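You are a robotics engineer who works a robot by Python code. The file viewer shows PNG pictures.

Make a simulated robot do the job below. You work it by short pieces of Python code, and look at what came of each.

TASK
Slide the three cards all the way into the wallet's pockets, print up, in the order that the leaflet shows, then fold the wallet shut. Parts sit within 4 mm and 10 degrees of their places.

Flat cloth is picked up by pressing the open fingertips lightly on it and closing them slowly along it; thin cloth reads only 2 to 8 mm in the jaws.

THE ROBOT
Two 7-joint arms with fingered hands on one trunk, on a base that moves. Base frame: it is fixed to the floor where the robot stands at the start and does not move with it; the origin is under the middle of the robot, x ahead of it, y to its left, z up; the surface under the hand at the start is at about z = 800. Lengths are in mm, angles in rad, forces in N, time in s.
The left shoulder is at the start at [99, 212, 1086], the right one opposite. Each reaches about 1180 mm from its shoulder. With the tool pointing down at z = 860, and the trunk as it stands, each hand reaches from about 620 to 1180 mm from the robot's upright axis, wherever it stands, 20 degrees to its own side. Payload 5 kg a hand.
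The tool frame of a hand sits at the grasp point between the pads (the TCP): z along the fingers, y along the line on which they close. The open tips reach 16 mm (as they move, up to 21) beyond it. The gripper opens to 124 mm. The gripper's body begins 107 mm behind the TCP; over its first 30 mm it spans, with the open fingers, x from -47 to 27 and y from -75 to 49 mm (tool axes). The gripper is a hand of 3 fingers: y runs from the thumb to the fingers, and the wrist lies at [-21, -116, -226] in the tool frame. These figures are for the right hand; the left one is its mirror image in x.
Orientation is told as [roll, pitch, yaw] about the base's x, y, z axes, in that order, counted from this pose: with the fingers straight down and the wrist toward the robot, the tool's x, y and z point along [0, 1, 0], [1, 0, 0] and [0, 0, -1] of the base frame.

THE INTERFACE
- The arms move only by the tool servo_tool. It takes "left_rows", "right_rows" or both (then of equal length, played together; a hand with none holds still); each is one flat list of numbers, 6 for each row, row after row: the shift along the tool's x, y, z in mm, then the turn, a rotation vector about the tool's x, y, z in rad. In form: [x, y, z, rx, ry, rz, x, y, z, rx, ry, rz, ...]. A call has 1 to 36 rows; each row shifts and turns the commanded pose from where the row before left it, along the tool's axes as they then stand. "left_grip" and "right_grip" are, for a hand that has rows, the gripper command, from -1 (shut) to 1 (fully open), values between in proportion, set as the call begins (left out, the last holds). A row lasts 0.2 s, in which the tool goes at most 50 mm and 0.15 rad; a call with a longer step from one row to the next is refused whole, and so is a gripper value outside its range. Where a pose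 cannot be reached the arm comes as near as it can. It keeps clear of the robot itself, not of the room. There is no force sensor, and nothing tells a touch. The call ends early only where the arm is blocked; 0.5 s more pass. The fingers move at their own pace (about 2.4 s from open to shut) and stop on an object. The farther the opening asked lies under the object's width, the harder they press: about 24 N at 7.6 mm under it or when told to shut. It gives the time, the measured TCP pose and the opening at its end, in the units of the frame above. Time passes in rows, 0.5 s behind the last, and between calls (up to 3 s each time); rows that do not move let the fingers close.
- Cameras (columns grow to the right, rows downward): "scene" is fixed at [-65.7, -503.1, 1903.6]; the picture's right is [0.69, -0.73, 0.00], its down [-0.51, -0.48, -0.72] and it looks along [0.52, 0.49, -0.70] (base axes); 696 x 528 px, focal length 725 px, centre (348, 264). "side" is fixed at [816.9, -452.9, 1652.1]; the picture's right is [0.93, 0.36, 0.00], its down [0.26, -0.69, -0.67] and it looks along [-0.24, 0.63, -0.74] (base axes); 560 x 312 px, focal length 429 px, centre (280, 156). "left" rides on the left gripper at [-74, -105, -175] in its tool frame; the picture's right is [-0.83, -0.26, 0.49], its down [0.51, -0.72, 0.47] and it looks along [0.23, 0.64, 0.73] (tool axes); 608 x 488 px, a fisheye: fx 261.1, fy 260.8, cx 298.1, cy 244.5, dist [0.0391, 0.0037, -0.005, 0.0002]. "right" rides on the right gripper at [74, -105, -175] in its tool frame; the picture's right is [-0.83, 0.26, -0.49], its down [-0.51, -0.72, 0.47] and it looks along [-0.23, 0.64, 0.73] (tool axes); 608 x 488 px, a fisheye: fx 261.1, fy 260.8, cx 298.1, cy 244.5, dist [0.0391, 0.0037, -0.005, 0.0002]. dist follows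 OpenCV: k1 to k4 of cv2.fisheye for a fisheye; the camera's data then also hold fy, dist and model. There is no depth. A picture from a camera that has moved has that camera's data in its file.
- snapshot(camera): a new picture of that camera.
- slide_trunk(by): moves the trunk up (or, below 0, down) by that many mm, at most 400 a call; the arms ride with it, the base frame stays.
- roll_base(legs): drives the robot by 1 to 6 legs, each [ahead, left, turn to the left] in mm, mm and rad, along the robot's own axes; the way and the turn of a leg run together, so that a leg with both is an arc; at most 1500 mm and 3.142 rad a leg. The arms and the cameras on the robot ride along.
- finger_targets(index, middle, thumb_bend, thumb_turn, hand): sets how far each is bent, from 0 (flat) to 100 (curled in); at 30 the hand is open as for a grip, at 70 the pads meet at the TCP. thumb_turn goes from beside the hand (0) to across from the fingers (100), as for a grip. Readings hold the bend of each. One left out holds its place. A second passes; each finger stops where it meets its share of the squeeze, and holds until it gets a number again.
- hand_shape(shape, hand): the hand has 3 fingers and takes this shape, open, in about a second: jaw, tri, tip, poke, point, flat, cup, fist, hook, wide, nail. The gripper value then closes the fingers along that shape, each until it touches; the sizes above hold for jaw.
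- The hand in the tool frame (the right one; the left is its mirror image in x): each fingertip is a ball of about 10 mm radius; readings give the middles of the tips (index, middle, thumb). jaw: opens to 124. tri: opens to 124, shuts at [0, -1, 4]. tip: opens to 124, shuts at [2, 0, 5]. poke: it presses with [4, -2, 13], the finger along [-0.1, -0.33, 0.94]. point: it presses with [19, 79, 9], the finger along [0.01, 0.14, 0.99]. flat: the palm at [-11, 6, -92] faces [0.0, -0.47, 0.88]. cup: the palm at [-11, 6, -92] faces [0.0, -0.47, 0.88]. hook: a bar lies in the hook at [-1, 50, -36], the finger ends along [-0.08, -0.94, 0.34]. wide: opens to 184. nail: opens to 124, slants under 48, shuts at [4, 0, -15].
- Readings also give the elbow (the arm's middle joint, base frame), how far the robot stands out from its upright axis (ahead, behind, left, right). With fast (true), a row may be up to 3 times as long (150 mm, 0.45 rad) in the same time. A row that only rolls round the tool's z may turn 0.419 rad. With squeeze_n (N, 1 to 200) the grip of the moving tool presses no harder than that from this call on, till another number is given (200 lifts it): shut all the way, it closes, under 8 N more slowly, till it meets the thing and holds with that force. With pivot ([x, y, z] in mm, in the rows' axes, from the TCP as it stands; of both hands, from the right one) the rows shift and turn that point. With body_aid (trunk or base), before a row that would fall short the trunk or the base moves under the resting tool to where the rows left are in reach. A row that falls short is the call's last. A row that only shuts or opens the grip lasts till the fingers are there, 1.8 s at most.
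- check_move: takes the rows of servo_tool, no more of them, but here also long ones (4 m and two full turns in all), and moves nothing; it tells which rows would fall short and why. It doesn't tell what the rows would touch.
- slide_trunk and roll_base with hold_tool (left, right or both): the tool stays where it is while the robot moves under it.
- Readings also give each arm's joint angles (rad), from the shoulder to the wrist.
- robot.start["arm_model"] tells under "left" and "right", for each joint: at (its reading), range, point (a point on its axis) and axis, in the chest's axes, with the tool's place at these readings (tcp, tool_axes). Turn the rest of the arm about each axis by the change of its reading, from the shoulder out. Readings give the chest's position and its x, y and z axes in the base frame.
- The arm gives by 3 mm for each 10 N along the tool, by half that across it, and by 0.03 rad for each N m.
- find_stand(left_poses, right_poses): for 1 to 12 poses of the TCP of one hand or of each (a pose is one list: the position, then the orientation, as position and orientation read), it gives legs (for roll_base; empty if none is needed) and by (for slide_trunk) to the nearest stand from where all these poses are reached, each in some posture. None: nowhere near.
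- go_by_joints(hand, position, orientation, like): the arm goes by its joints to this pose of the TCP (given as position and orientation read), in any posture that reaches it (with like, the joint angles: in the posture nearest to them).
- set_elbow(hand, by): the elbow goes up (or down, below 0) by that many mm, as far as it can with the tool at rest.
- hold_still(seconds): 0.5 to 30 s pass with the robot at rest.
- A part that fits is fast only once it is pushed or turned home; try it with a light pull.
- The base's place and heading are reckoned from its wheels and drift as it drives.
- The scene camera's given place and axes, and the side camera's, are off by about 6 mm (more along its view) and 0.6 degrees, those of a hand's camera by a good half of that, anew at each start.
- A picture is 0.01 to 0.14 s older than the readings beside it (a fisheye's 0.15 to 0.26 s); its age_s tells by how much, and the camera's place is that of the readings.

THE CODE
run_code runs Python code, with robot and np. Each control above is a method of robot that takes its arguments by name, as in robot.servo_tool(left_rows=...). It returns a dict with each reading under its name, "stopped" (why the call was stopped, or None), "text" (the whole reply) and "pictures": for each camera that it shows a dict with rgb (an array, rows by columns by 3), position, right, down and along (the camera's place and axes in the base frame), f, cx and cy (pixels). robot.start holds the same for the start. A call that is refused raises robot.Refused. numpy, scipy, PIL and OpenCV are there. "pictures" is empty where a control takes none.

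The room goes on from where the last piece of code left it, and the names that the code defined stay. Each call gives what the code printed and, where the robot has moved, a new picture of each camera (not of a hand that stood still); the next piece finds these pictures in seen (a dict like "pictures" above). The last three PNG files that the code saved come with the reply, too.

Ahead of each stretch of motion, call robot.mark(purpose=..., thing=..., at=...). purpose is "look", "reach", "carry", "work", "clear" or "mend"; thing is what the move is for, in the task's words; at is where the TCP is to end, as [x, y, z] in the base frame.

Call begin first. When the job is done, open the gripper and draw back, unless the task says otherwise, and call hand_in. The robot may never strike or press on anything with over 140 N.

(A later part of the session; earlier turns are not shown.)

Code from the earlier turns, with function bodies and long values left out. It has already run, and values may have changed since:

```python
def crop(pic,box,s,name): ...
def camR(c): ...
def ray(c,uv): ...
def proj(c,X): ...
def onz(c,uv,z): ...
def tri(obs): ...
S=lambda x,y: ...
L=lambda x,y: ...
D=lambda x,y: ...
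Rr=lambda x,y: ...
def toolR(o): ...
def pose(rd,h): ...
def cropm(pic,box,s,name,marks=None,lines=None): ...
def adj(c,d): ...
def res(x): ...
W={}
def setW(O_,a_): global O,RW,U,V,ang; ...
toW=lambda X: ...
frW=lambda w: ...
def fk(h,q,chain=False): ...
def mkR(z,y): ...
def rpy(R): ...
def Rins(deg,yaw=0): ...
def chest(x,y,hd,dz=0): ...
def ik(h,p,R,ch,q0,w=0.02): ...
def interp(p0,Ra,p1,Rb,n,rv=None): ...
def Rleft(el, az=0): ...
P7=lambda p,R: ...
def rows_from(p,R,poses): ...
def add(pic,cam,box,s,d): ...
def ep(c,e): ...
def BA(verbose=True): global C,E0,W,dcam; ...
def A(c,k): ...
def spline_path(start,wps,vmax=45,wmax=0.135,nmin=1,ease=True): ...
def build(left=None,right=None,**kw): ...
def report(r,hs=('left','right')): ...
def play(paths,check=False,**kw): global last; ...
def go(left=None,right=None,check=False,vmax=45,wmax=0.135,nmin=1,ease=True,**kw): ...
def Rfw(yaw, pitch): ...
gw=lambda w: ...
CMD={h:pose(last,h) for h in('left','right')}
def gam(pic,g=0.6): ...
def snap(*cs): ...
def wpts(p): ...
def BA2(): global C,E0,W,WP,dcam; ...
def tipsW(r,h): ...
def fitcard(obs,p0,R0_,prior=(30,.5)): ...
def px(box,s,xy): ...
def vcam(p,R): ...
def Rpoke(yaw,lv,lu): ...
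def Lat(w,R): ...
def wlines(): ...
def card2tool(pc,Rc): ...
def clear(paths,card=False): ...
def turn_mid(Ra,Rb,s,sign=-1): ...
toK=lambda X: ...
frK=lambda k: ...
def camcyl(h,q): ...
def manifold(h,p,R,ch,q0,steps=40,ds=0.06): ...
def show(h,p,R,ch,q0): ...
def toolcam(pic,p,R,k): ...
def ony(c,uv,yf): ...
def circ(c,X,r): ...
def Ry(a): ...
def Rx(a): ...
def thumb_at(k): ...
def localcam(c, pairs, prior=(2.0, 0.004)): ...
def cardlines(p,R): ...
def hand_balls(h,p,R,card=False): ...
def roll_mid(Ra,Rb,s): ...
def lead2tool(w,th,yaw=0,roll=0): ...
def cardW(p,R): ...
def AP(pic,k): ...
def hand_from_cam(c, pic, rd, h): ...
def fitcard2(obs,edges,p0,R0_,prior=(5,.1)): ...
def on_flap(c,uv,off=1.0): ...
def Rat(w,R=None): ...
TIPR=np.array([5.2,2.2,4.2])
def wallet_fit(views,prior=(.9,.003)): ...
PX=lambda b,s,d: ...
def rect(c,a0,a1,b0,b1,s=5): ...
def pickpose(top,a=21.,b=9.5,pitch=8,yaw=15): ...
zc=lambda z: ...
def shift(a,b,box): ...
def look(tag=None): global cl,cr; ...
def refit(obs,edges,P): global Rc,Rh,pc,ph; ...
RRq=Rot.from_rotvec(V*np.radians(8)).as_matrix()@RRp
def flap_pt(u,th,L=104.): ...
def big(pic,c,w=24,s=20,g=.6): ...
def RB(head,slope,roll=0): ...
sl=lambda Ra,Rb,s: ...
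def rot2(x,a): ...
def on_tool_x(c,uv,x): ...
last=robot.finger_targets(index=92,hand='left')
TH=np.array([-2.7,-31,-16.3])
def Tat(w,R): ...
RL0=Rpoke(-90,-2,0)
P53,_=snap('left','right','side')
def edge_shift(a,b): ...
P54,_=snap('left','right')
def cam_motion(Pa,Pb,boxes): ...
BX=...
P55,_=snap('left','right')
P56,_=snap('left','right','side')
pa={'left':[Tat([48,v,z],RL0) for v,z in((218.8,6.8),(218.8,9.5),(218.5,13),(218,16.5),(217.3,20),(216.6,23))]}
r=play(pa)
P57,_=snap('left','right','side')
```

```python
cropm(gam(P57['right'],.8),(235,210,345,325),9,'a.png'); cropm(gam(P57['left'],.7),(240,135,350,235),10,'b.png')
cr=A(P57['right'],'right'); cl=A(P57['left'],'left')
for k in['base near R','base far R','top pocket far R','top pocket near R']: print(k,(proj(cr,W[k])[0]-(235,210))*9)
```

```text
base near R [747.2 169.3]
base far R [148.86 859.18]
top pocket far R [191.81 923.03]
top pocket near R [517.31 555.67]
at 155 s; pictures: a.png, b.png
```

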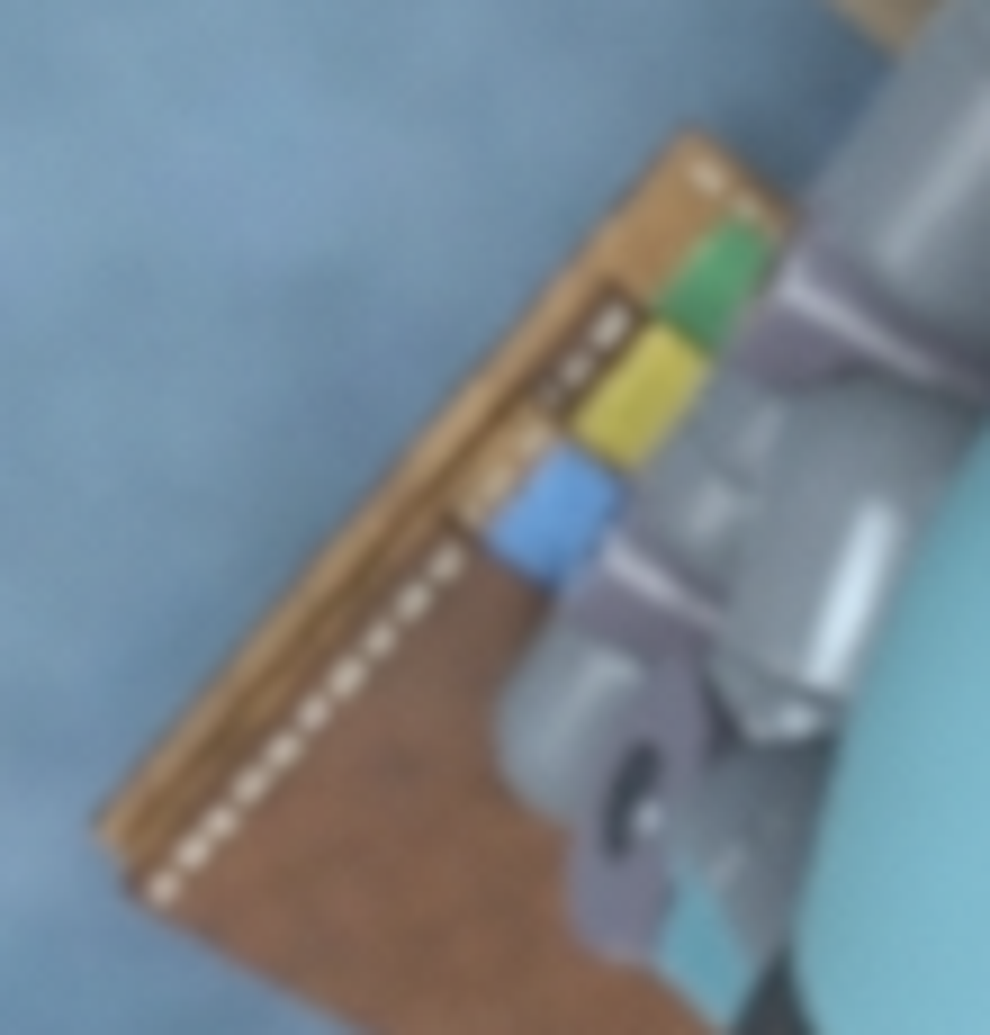

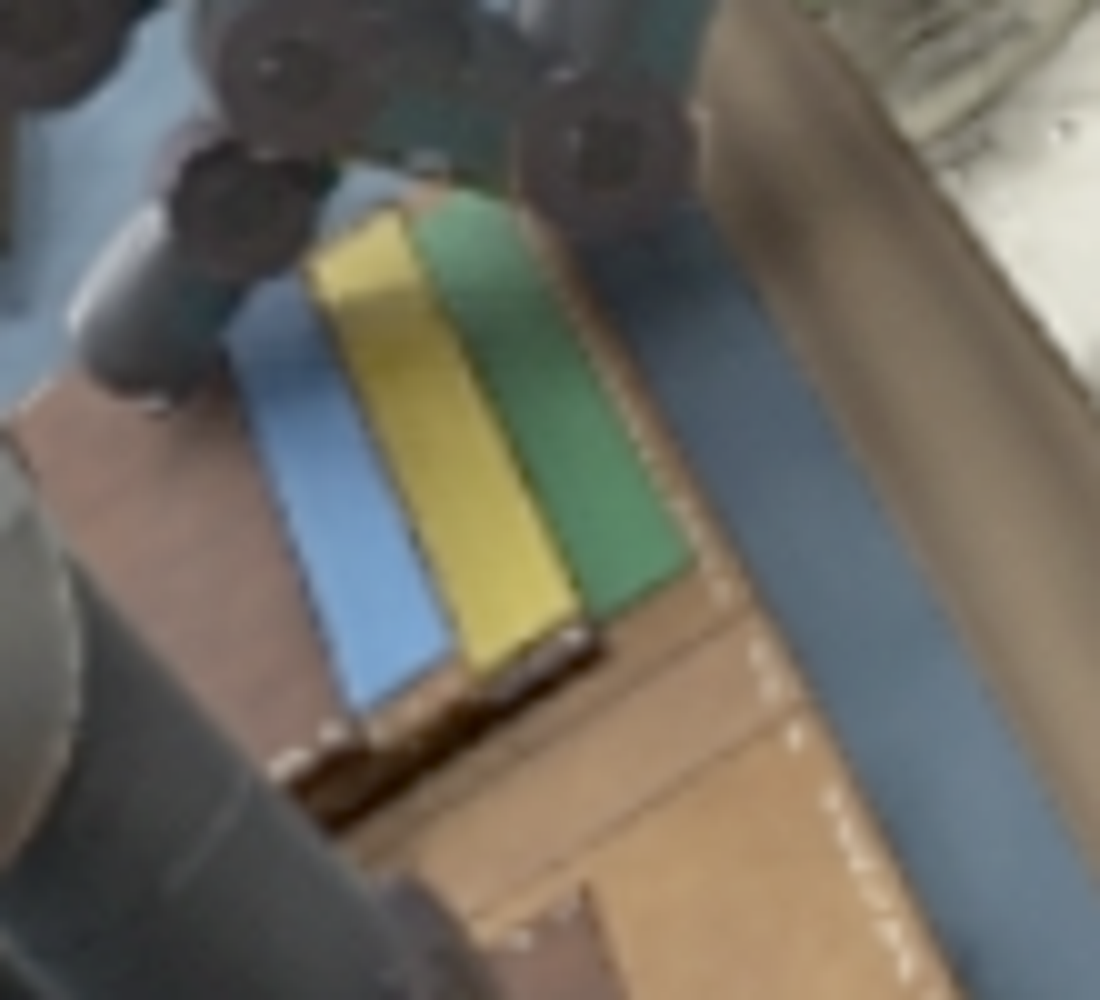

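```python
cs=A(P57['side'],'side'); bS3=(235,110,335,205)
cr2,cs2=wallet_fit([(cr,PX((235,210),9,{'base near R':(692,122),'base far R':(88,828),'top pocket far R':(130,895),'top pocket near R':(450,518),'low pocket near R':(617,278)})),
  (cs,PX(bS3,10,{'base near R':(15,768),'base far R':(325,945),'hinge1 far':(560,668),'hinge2 far':(603,618)}))])
X,e=tri([(cr2,px((360,280),9,(739,503))),(cl,px((230,200),6,(788,520)))]); print('flap near',toW(X),e)
o,d=ray(cs2,px(bS3,10,(800,353))); t=((frW([95,0,0])-o)@U)/(d@U); print('flap far',toW(o+t*d))
t0=toW(CMD['left'][0]+RL0@TH); print('thumb cmd',t0,'read',toW(tipsW(last,'left'))[2],'right cmd',toW(CMD['right'][0]+RRq@TIPR))
def E(th,L=102.8): return np.array([119.2+L*np.cos(np.radians(th)),L*np.sin(np.radians(th))])
OFF=np.array([4.0,1.5])   # true thumb centre minus commanded, (v,z)
def under(th,d=13,h=13.0,spine=0):
    t=np.radians(th); s=np.radians(spine); H=np.array([103.6+15.6*np.cos(s),15.6*np.sin(s)])
    return H+(102.8-d)*np.array([np.cos(t),np.sin(t)])+h*np.array([np.sin(t),-np.cos(t)])-OFF
u0=t0[0]; RL1=Rpoke(-90,17,0)
rows=[Tat([u0,*(t0[1:]+E(th)-E(9.3)-[0.05*(th-9.3),0])],RL0) for th in(10.5,13,16,19,22,24.5,26)]
print([toW(p+R@TH).round(1) for p,R in rows]); e=E(26); print('edge',e)
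pa1={'left':rows}
```

```text
wallet moved [-0.11 -7.93  0.  ] 0.09 rms 1.02
flap near [  0.73 222.16  15.16] [0.32 0.32]
flap far [ 95.   222.68  14.84]
thumb cmd [ 48.38 224.53  23.  ] read [ 48.63 229.46  23.83] right cmd [50.07 23.92 18.  ]
[array([ 48.4, 224.1,  25.1]), array([ 48.4, 223.1,  29.5]), array([ 48.4, 221.6,  34.7]), array([ 48.4, 219.8,  39.9]), array([ 48.4, 217.8,  44.9]), array([ 48.4, 215.9,  49. ]), array([ 48.4, 214.6,  51.5])]
edge [211.6   45.06]
at 155 s; pictures: none, as the robot has not moved
```

```python
rows=[Tat([u0,*(t0[1:]+E(th)-E(8.5)-[0.02*(th-8.5),0])],RL0) for th in(9.7,12,15,18,21,23.5,25)]
robot.mark(purpose='work',thing='wallet flap',at=rows[-1][0].tolist())
r=play({'left':rows}); print(toW(tipsW(r,'left'))[2],r['left_fingertips'][2])
P58,_=snap('left','right','side')
print('base',shift(P57['right'],P58['right'],(243,268,283,318)))
cropm(gam(P58['left'],.6),(230,170,430,400),5,'a.png'); cropm(gam(P58['right'],.8),(360,280,480,420),8,'b.png'); cropm(P58['side'],(235,105,335,205),10,'c.png')
```

```text
left W [ 52.91 189.26  35.14] err [1.87 3.99 1.26] rot err [-0.05 -0.29 -0.24] w 22.6 q [ 2.13  0.74 -1.48  1.15  2.1  -1.43 -1.35]
[ 49.8  219.71  52.47] [-3.2, -31.0, -16.3]
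base [-3.1  -1.01]
at 157 s; pictures: scene, left, side, a.png, b.png, c.png
```

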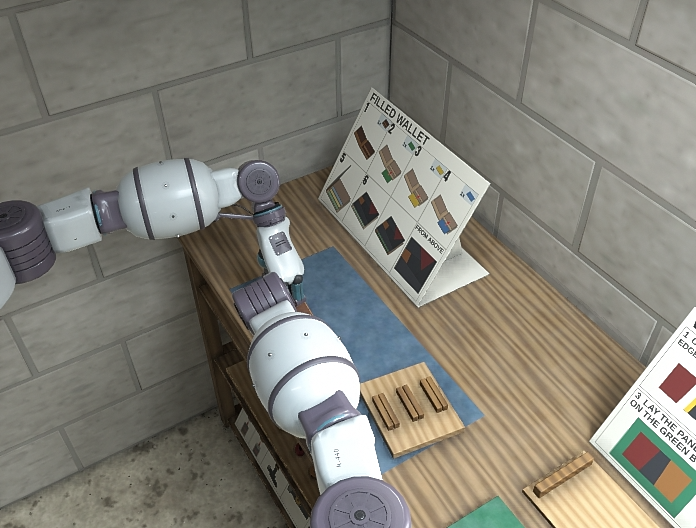

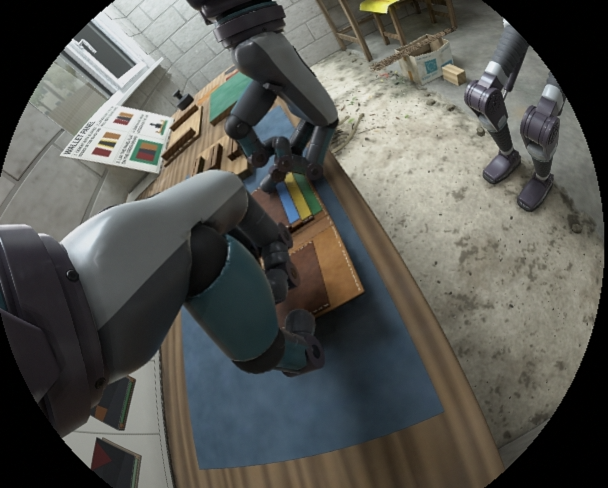

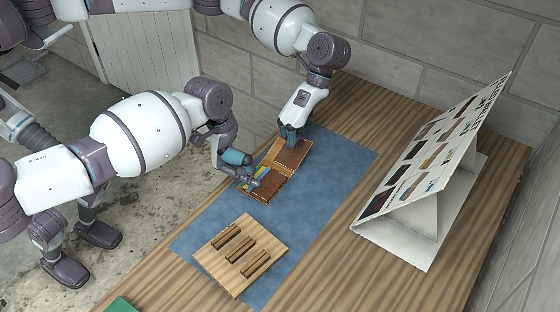

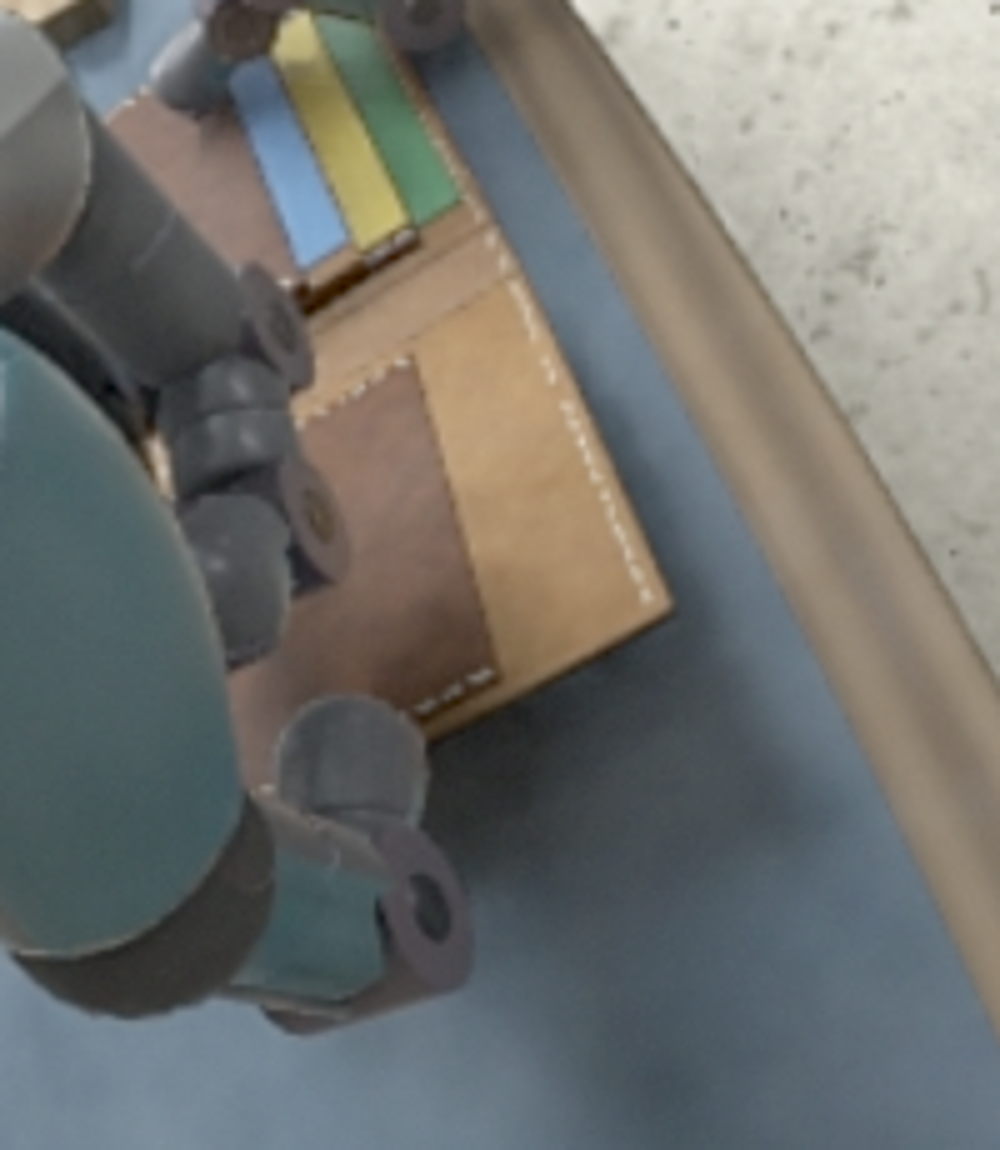

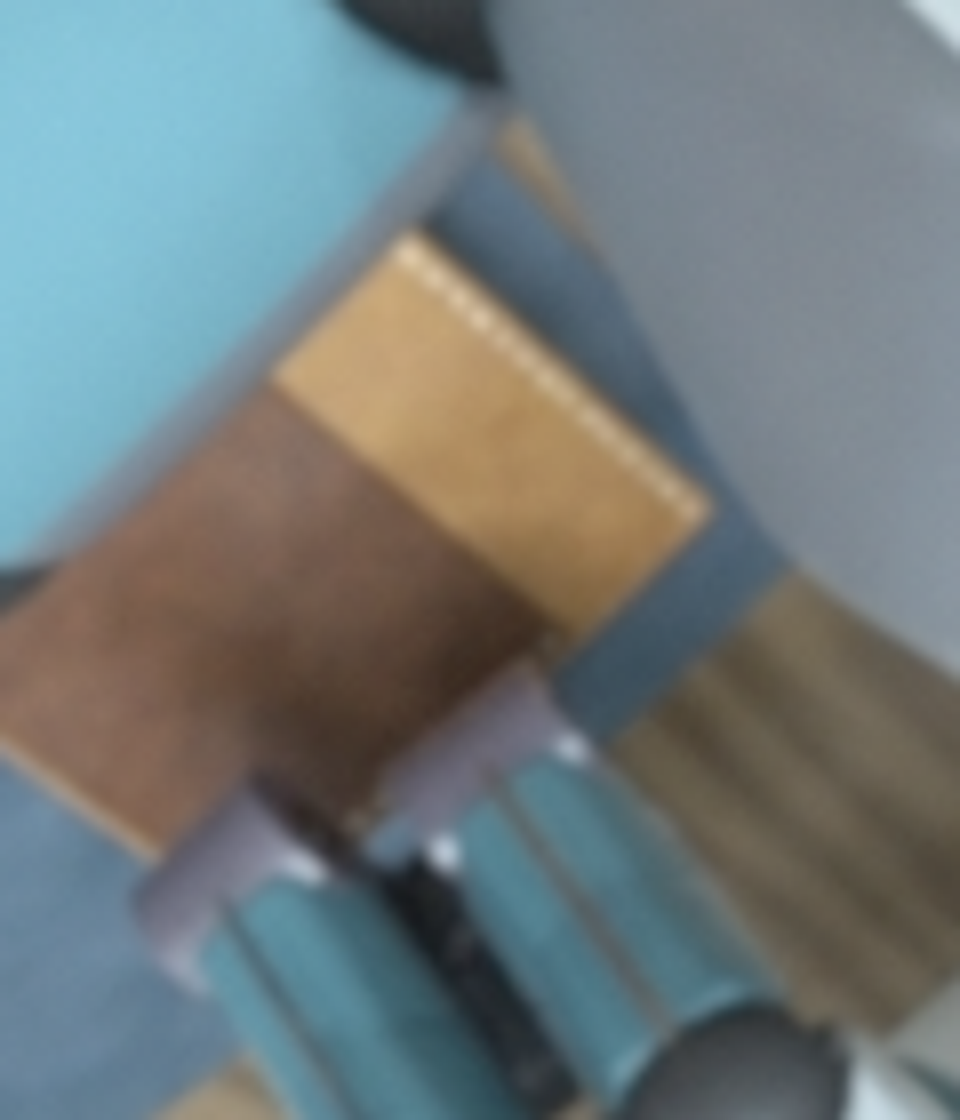

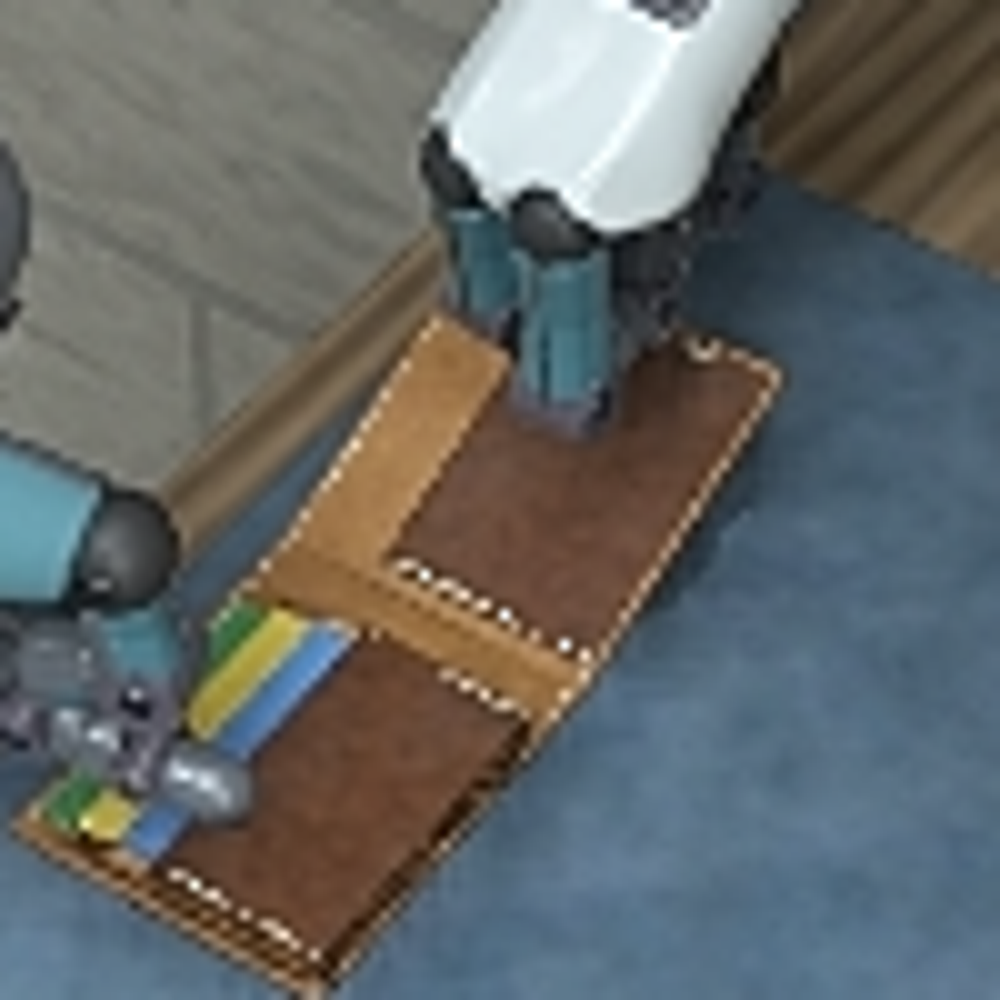

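```python
cr=A(P58['right'],'right'); cl=A(P58['left'],'left'); cs=A(P58['side'],'side'); bS4=(235,105,335,205)
cropm(gam(P58['right'],.8),(235,210,345,325),9,'a.png'); cropm(gam(P58['left'],.7),(270,190,380,300),10,'b.png')
def on_u(c,uv,u): o,d=ray(c,uv); return toW(o+d*((frW([u,0,0])-o)@U)/(d@U))
print('near corner',toW(tri([(cr,px((360,280),8,(714,509))),(cl,px((230,170),5,(673,601)))])[0]),'far',on_u(cs,px(bS4,10,(787,372)),95),'h2 far',on_u(cs,px(bS4,10,(600,668)),95),'h1 far',on_u(cs,px(bS4,10,(557,722)),95))
```

```text
near corner [  1.22 215.13  36.05] far [ 95.   215.85  35.17] h2 far [ 95.   125.25   1.57] h1 far [ 95.   104.81  -0.05]
at 157 s; pictures: a.png, b.png
```

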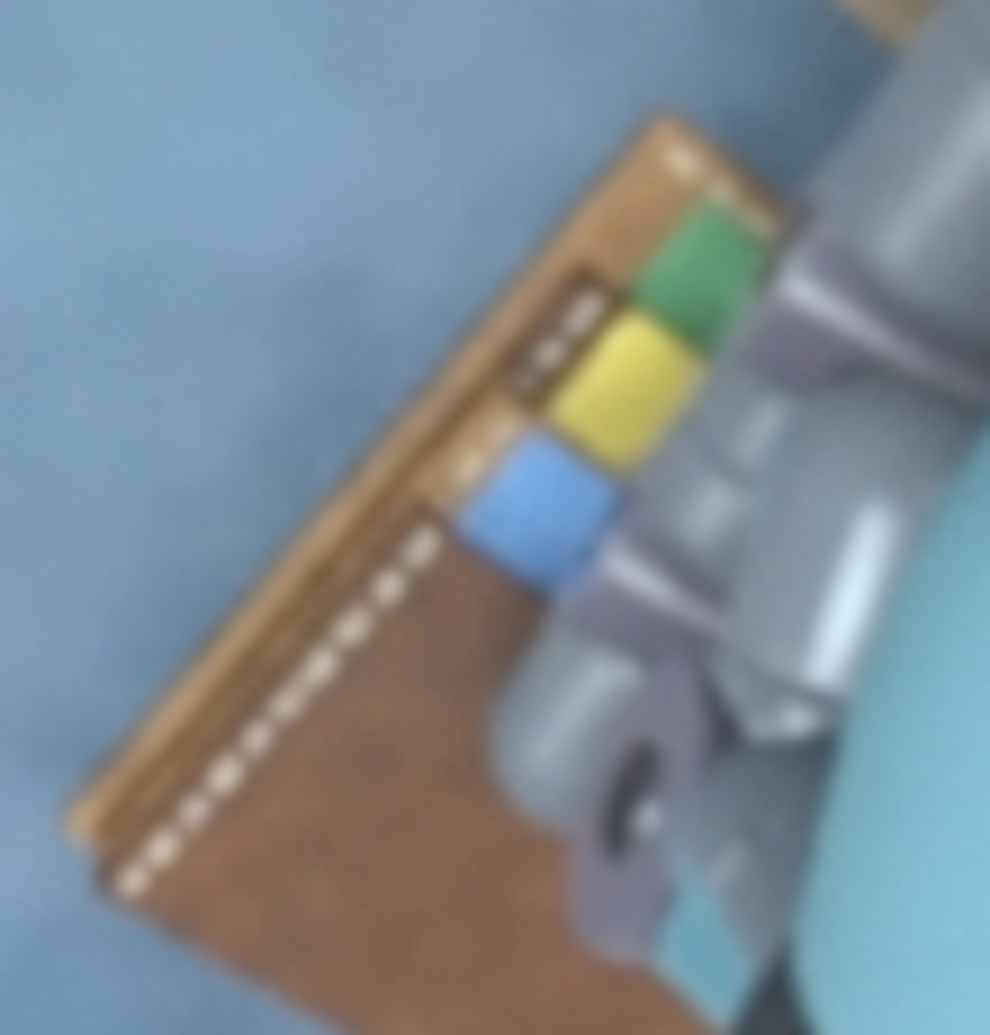

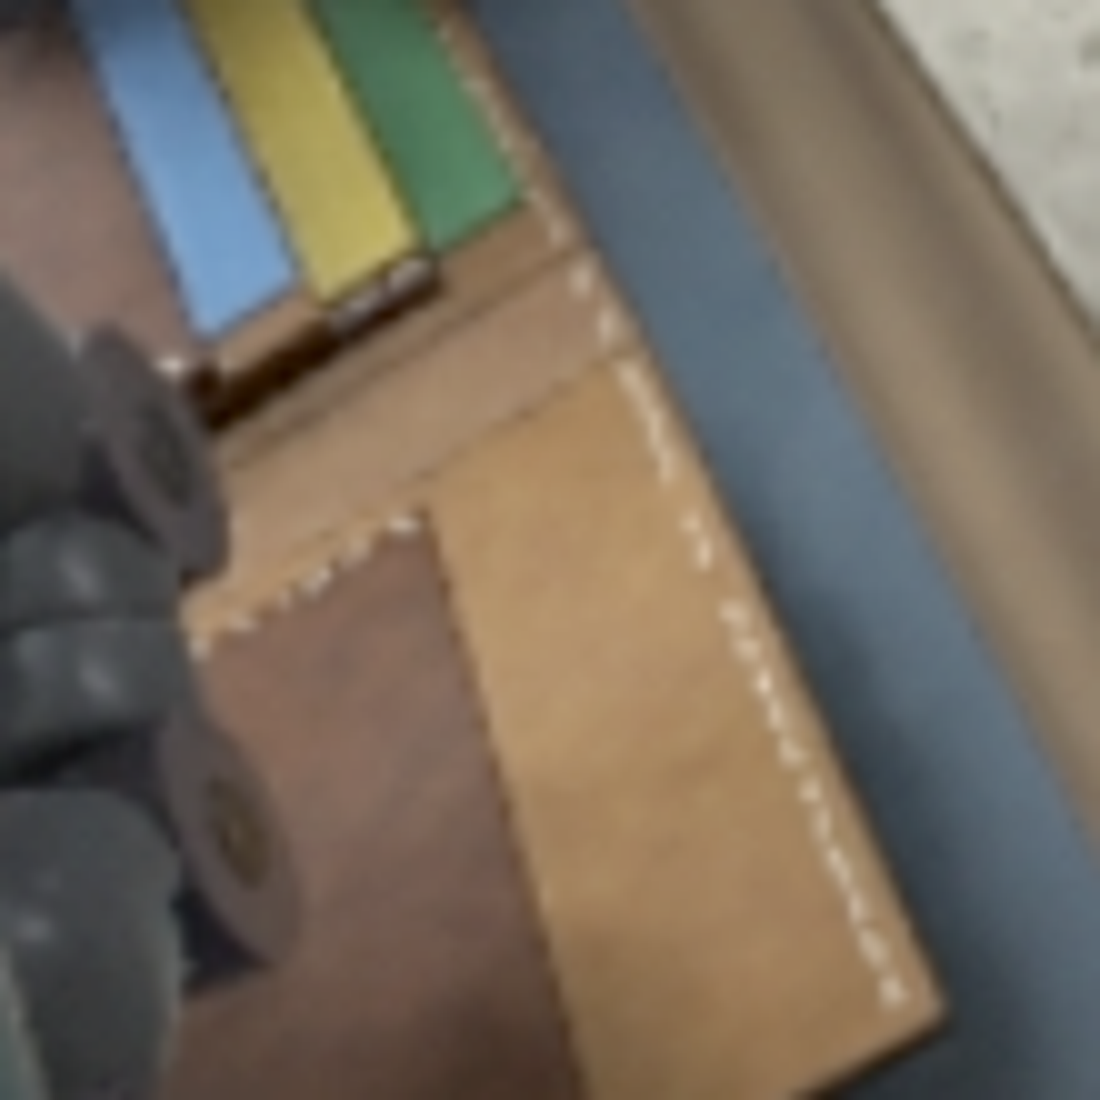

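```python
cr2,cs2=wallet_fit([(cr,PX((235,210),9,{'base near R':(665,106),'base far R':(60,822),'top pocket far R':(100,888),'top pocket near R':(420,502),'low pocket near R':(588,262)})),
  (cs,PX(bS4,10,{'base near R':(10,823),'hinge1 far':(550,728)}))])
print('edge',toW(tri([(cr2,px((360,280),8,(714,509))),(cl,px((230,170),5,(673,601)))])[0]),on_u(cs2,px(bS4,10,(787,372)),95))
pm,Rm=pose(last,'left')
DIP=on_tool_x(cl,px((230,170),5,(318,515)),-17); PIP=on_tool_x(cl,px((230,170),5,(282,325)),-19); print('DIP',DIP,'PIP',PIP)
t0=toW(CMD['left'][0]+RL0@TH); print('thumb cmd',t0,toW(tipsW(last,'left'))[2]); u0=t0[0]
RL1=Rpoke(-90,22,0)
T2=lambda v,z,R:Tat([u0,v-OFF[0],z-OFF[1]],R)
wl=[T2(231,49,sl(RL0,RL1,.35)),T2(235.5,37,sl(RL0,RL1,.8)),T2(231,23.5,RL1),T2(220,18,RL1),Tat([u0,*under(20.5,11,14.5)],RL1)]+[Tat([u0,*under(th,11,13)],RL1) for th in(28,36,44,52,60)]
pa=build(wl,None,vmax=10,wmax=0.1); print(len(pa['left']))
def seg_d(x,a,b): t=np.clip((x-a)@(b-a)/((b-a)@(b-a)),0,1); return np.linalg.norm(x-a-t*(b-a))
for p,R in pa['left'][:10]:
    pts=[toW(p+R@np.array(q))[1:]+OFF for q in(TH,DIP,[-7,-18,-51])]
    print(pts[0].round(1),[round(seg_d(x,np.array([119.2,0]),E(20.5))-rr,1) for x,rr in zip(pts,(11.5,11,10))])
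clear(pa); play(pa,check=True)
```

```text
wallet moved [ 1.26 -2.21  0.  ] 0.15 rms 0.67
edge [  0.36 216.99  34.93] [ 95.   218.81  32.68]
DIP [-17.    -3.53 -32.63] PIP [-19.    36.89 -27.36]
thumb cmd [ 47.57 217.9   51.25] [ 49.   221.92  52.47]
16
[224.1  52.3] [np.float64(6.9), np.float64(26.0), np.float64(41.1)]
[228.6  50.6] [np.float64(8.1), np.float64(24.2), np.float64(40.1)]
[232.5  47.1] [np.float64(8.8), np.float64(21.4), np.float64(38.4)]
[234.9  40.9] [np.float64(8.5), np.float64(16.7), np.float64(34.5)]
[234.4  31.5] [np.float64(8.0), np.float64(9.0), np.float64(27.2)]
[229.4  22. ] [np.float64(8.2), np.float64(1.6), np.float64(17.4)]
[220.8  18. ] [np.float64(7.2), np.float64(0.9), np.float64(10.1)]
[211.3  18.4] [np.float64(3.5), np.float64(4.6), np.float64(9.7)]
[207.6  26.4] [np.float64(-5.2), np.float64(13.3), np.float64(18.3)]
[204.9  35.5] [np.float64(-8.3), np.float64(22.8), np.float64(27.8)]
hand-hand, left low, right low, over cards [(99, 19, 1, None), (105, 20, 1, None), (112, 19, 1, None), (118, 16, 1, None), (120, 10, 1, None), (117, 2, 1, None), (108, -2, 1, None), (99, -1, 1, None), (96, 7, 1, None), (94, 16, 1, None), (92, 24, 1, None), (89, 33, 1, None), (84, 40, 1, None), (79, 47, 1, None), (75, 52, 1, None), (73, 53, 1, None)]
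16 every row is in reach
left fingertips at the last pose, as now bent (base frame): [[568.0, 295.0, 912.0], [585.0, 280.0, 923.0], [572.0, 293.0, 875.0]]
at 157 s; pictures: scene, side
```

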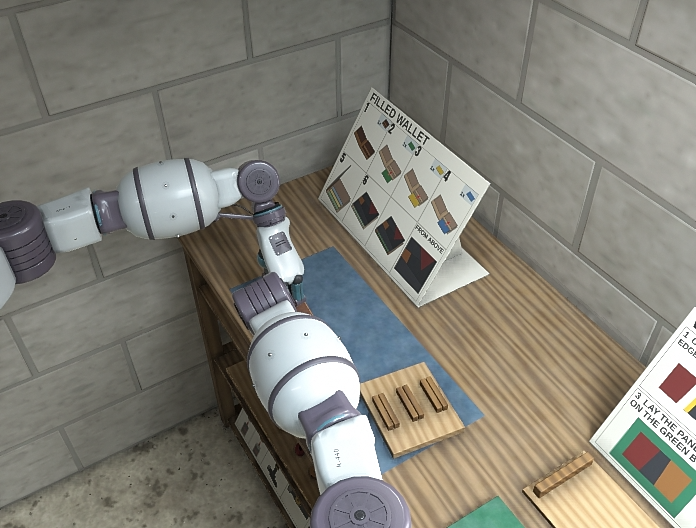

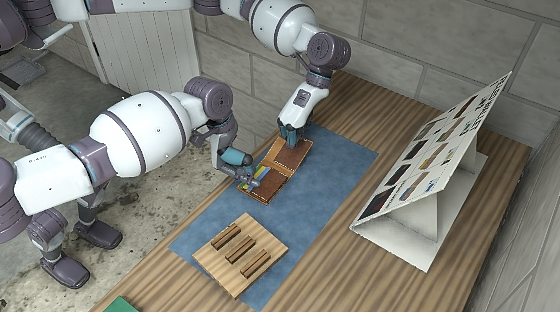

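```python
wl=[T2(231,49.5,sl(RL0,RL1,.35)),T2(235,38,sl(RL0,RL1,.85)),T2(231,26,RL1),T2(221,20,RL1),Tat([u0,*under(20,8,14)],RL1)]+[Tat([u0,*under(th,7.5,13)],RL1) for th in(27,34,41,48,55)]
pa=build(wl,None,vmax=9,wmax=0.1); print(len(pa['left']))
for p,R in pa['left'][:11]:
    pts=[toW(p+R@np.array(q))[1:]+OFF for q in(TH,DIP,[-7,-18,-51])]
    print(pts[0].round(1),[float(round(seg_d(x,np.array([119.2,0]),np.array([217.5,34]))-rr,1)) for x,rr in zip(pts,(11.5,11,10))])
robot.mark(purpose='work',thing='wallet flap',at=pa['left'][-1][0].tolist())
r=play(pa); print(toW(tipsW(r,'left'))[2],r['left_fingertips'][2])
P59,_=snap('left','right','side')
print('base',shift(P58['right'],P59['right'],(240,268,280,318)))
cropm(gam(P59['left'],.6),(230,170,430,400),5,'a.png'); cropm(gam(P59['right'],.8),(340,280,480,440),7,'b.png'); cropm(P59['side'],(230,105,330,210),10,'c.png')
```

```text
16
[224.2  52.4] [8.1, 28.5, 43.4]
[228.8  51. ] [8.9, 27.0, 42.4]
[232.3  47.6] [8.6, 24.4, 40.5]
[234.3  42.3] [7.3, 20.5, 37.0]
[234.4  34.3] [5.4, 14.2, 30.8]
[230.4  25.3] [4.0, 6.9, 21.5]
[223.1  20.5] [3.1, 4.8, 14.5]
[214.4  19.3] [1.4, 6.5, 12.5]
[211.1  26.2] [-6.2, 14.1, 19.7]
[209.   34.7] [-8.1, 22.8, 28.5]
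[205.4  42.7] [0.6, 31.5, 37.1]
left W [ 50.96 148.98  65.04] err [ 0.69  3.32 -0.57] rot err [ 0.05 -0.48 -0.34] w 22.6 q [ 2.01  0.74 -1.31  1.07  2.4  -1.45 -1.45]
[ 47.94 183.85  68.55] [-3.2, -31.0, -16.3]
base [ 0.4  -1.16]
at 161 s; pictures: scene, left, side, a.png, b.png, c.png
```

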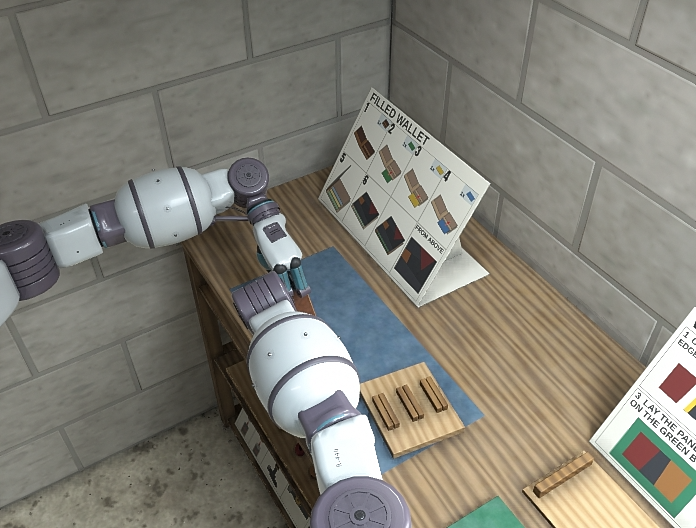

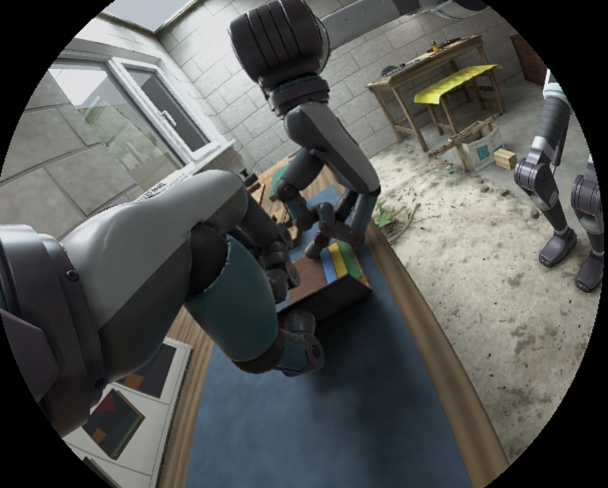

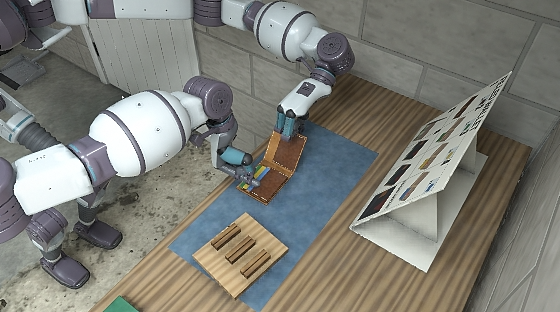

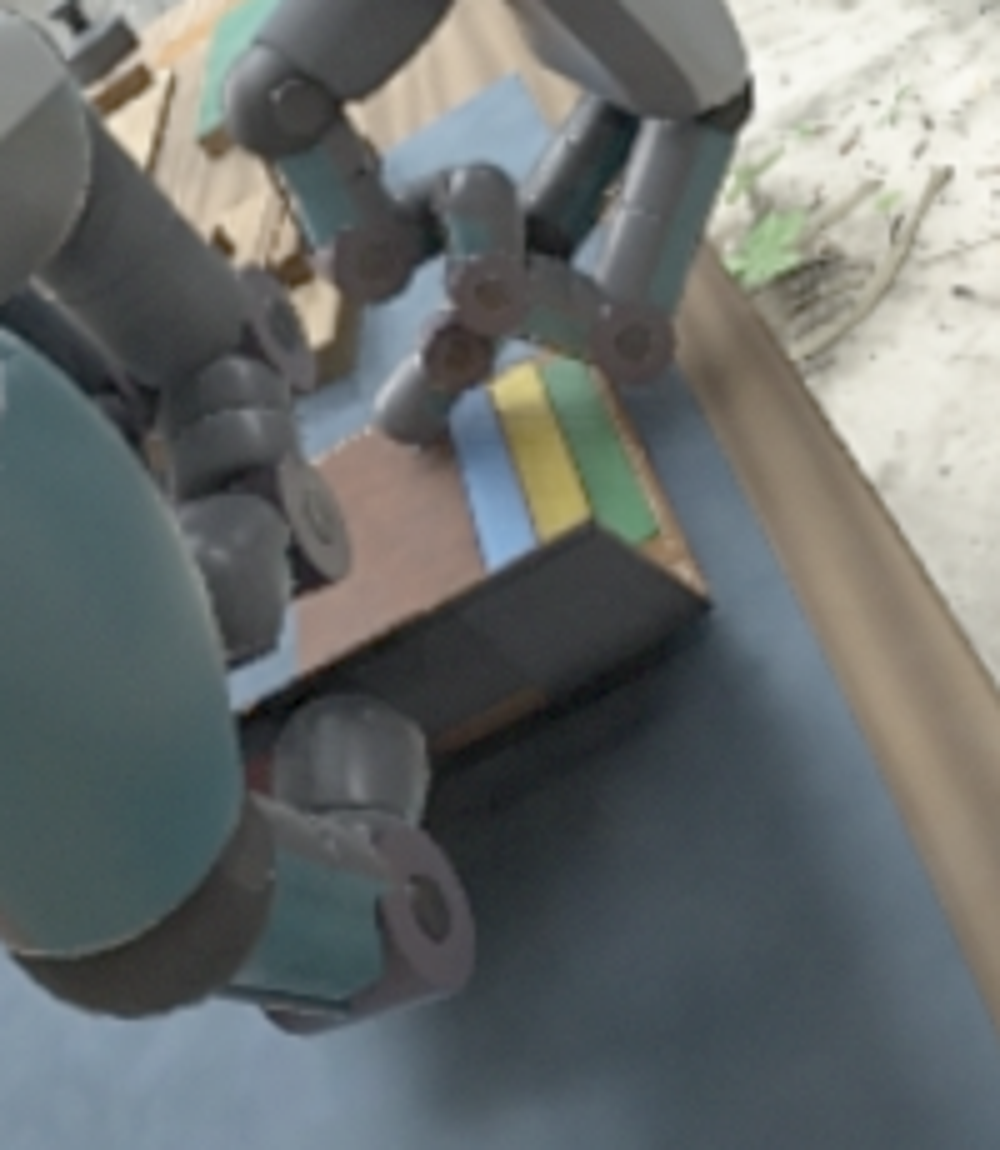

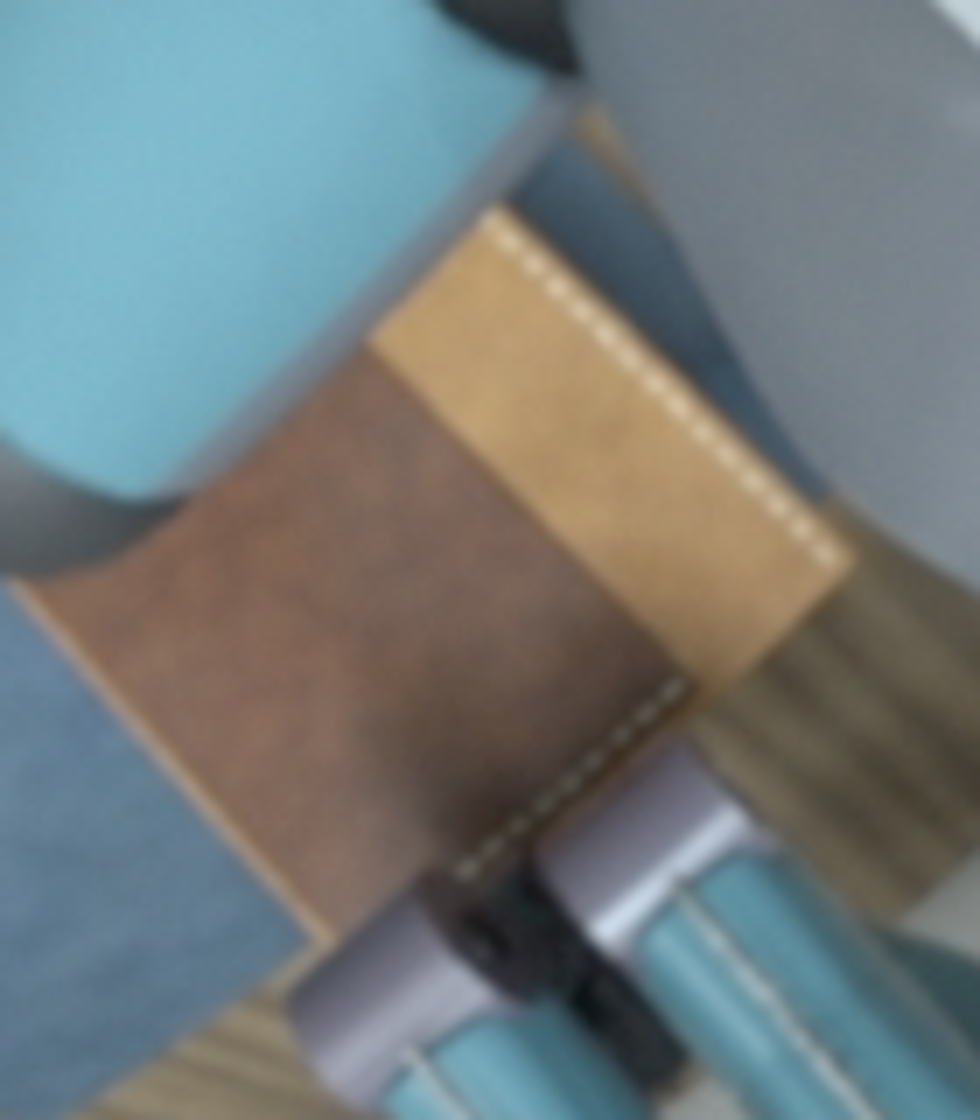

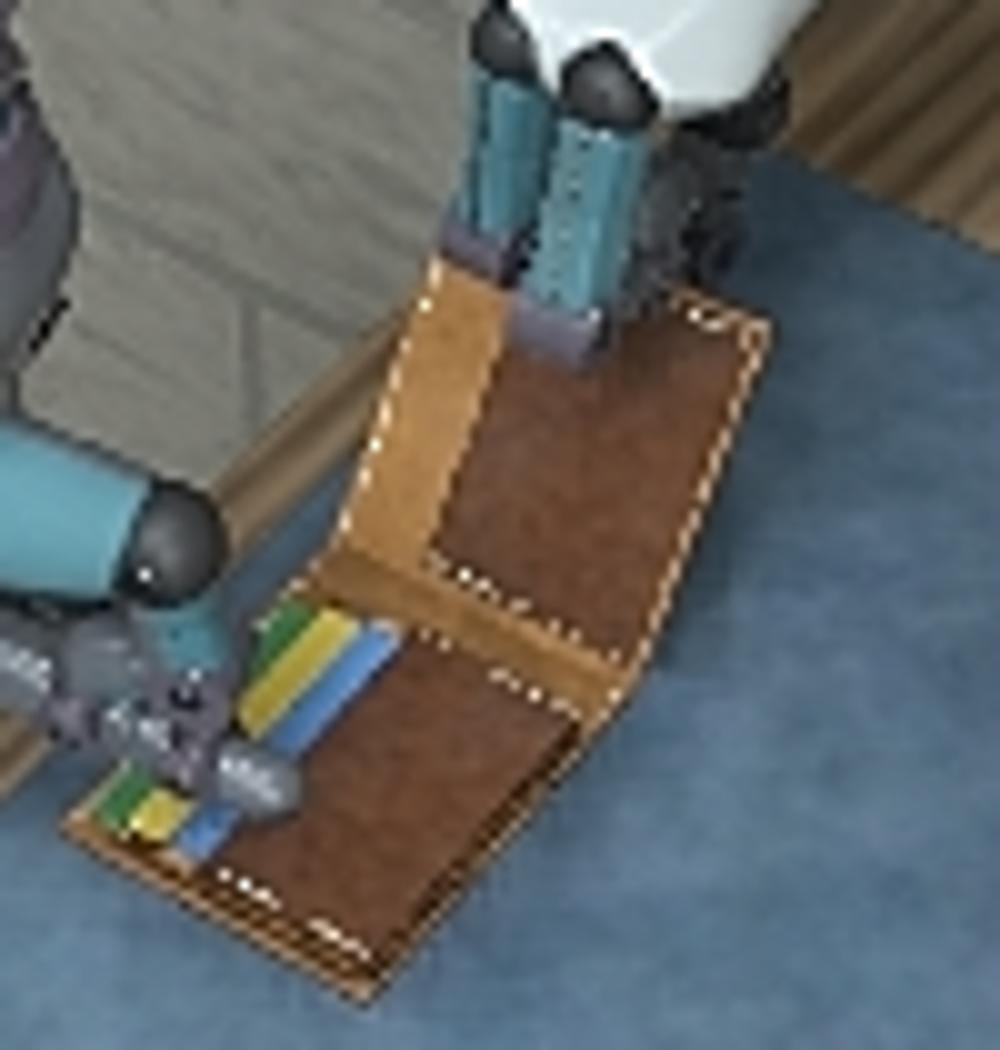

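```python
cr=A(P59['right'],'right'); cl=A(P59['left'],'left'); bS5=(230,105,330,210)
Xn,e=tri([(cr2,px((340,280),7,(858,560))),(cl,px((230,170),5,(592,520)))]); print('near corner',toW(Xn),e)
print('far',on_u(cs2,px(bS5,10,(772,322)),95),'h2 far',on_u(cs2,px(bS5,10,(640,682)),95),'base far R',on_u(cs2,px(bS5,10,(370,1006)),95),'h2 near side',on_u(cs2,px(bS5,10,(337,540)),0))
print('h2 near left+side',toW(tri([(cs2,px(bS5,10,(337,540))),(cl,px((230,170),5,(712,600)))])[0]))
cropm(gam(P59['left'],.5),(290,230,400,340),10,'a.png',marks=[proj(cl,W[k])[0] for k in('hinge1 near','hinge2 near','base near R')]); cropm(gam(P59['right'],.8),(235,210,345,325),9,'b.png')
cropm(P59['side'],(265,150,305,195),24,'c.png',marks=[proj(cs2,W[k])[0] for k in('hinge1 far','hinge2 far','hinge1 near','hinge2 near','top pocket far L')])
```

```text
near corner [  0.52 180.15  81.85] [0.17 0.17]
far [ 95.   181.2   82.88] h2 far [ 95.   122.95  -1.49] base far R [95.    0.67 -4.36] h2 near side [ -0.   120.12  -2.52]
h2 near left+side [  0.56 118.46  -0.34]
at 161 s; pictures: a.png, b.png, c.png
```

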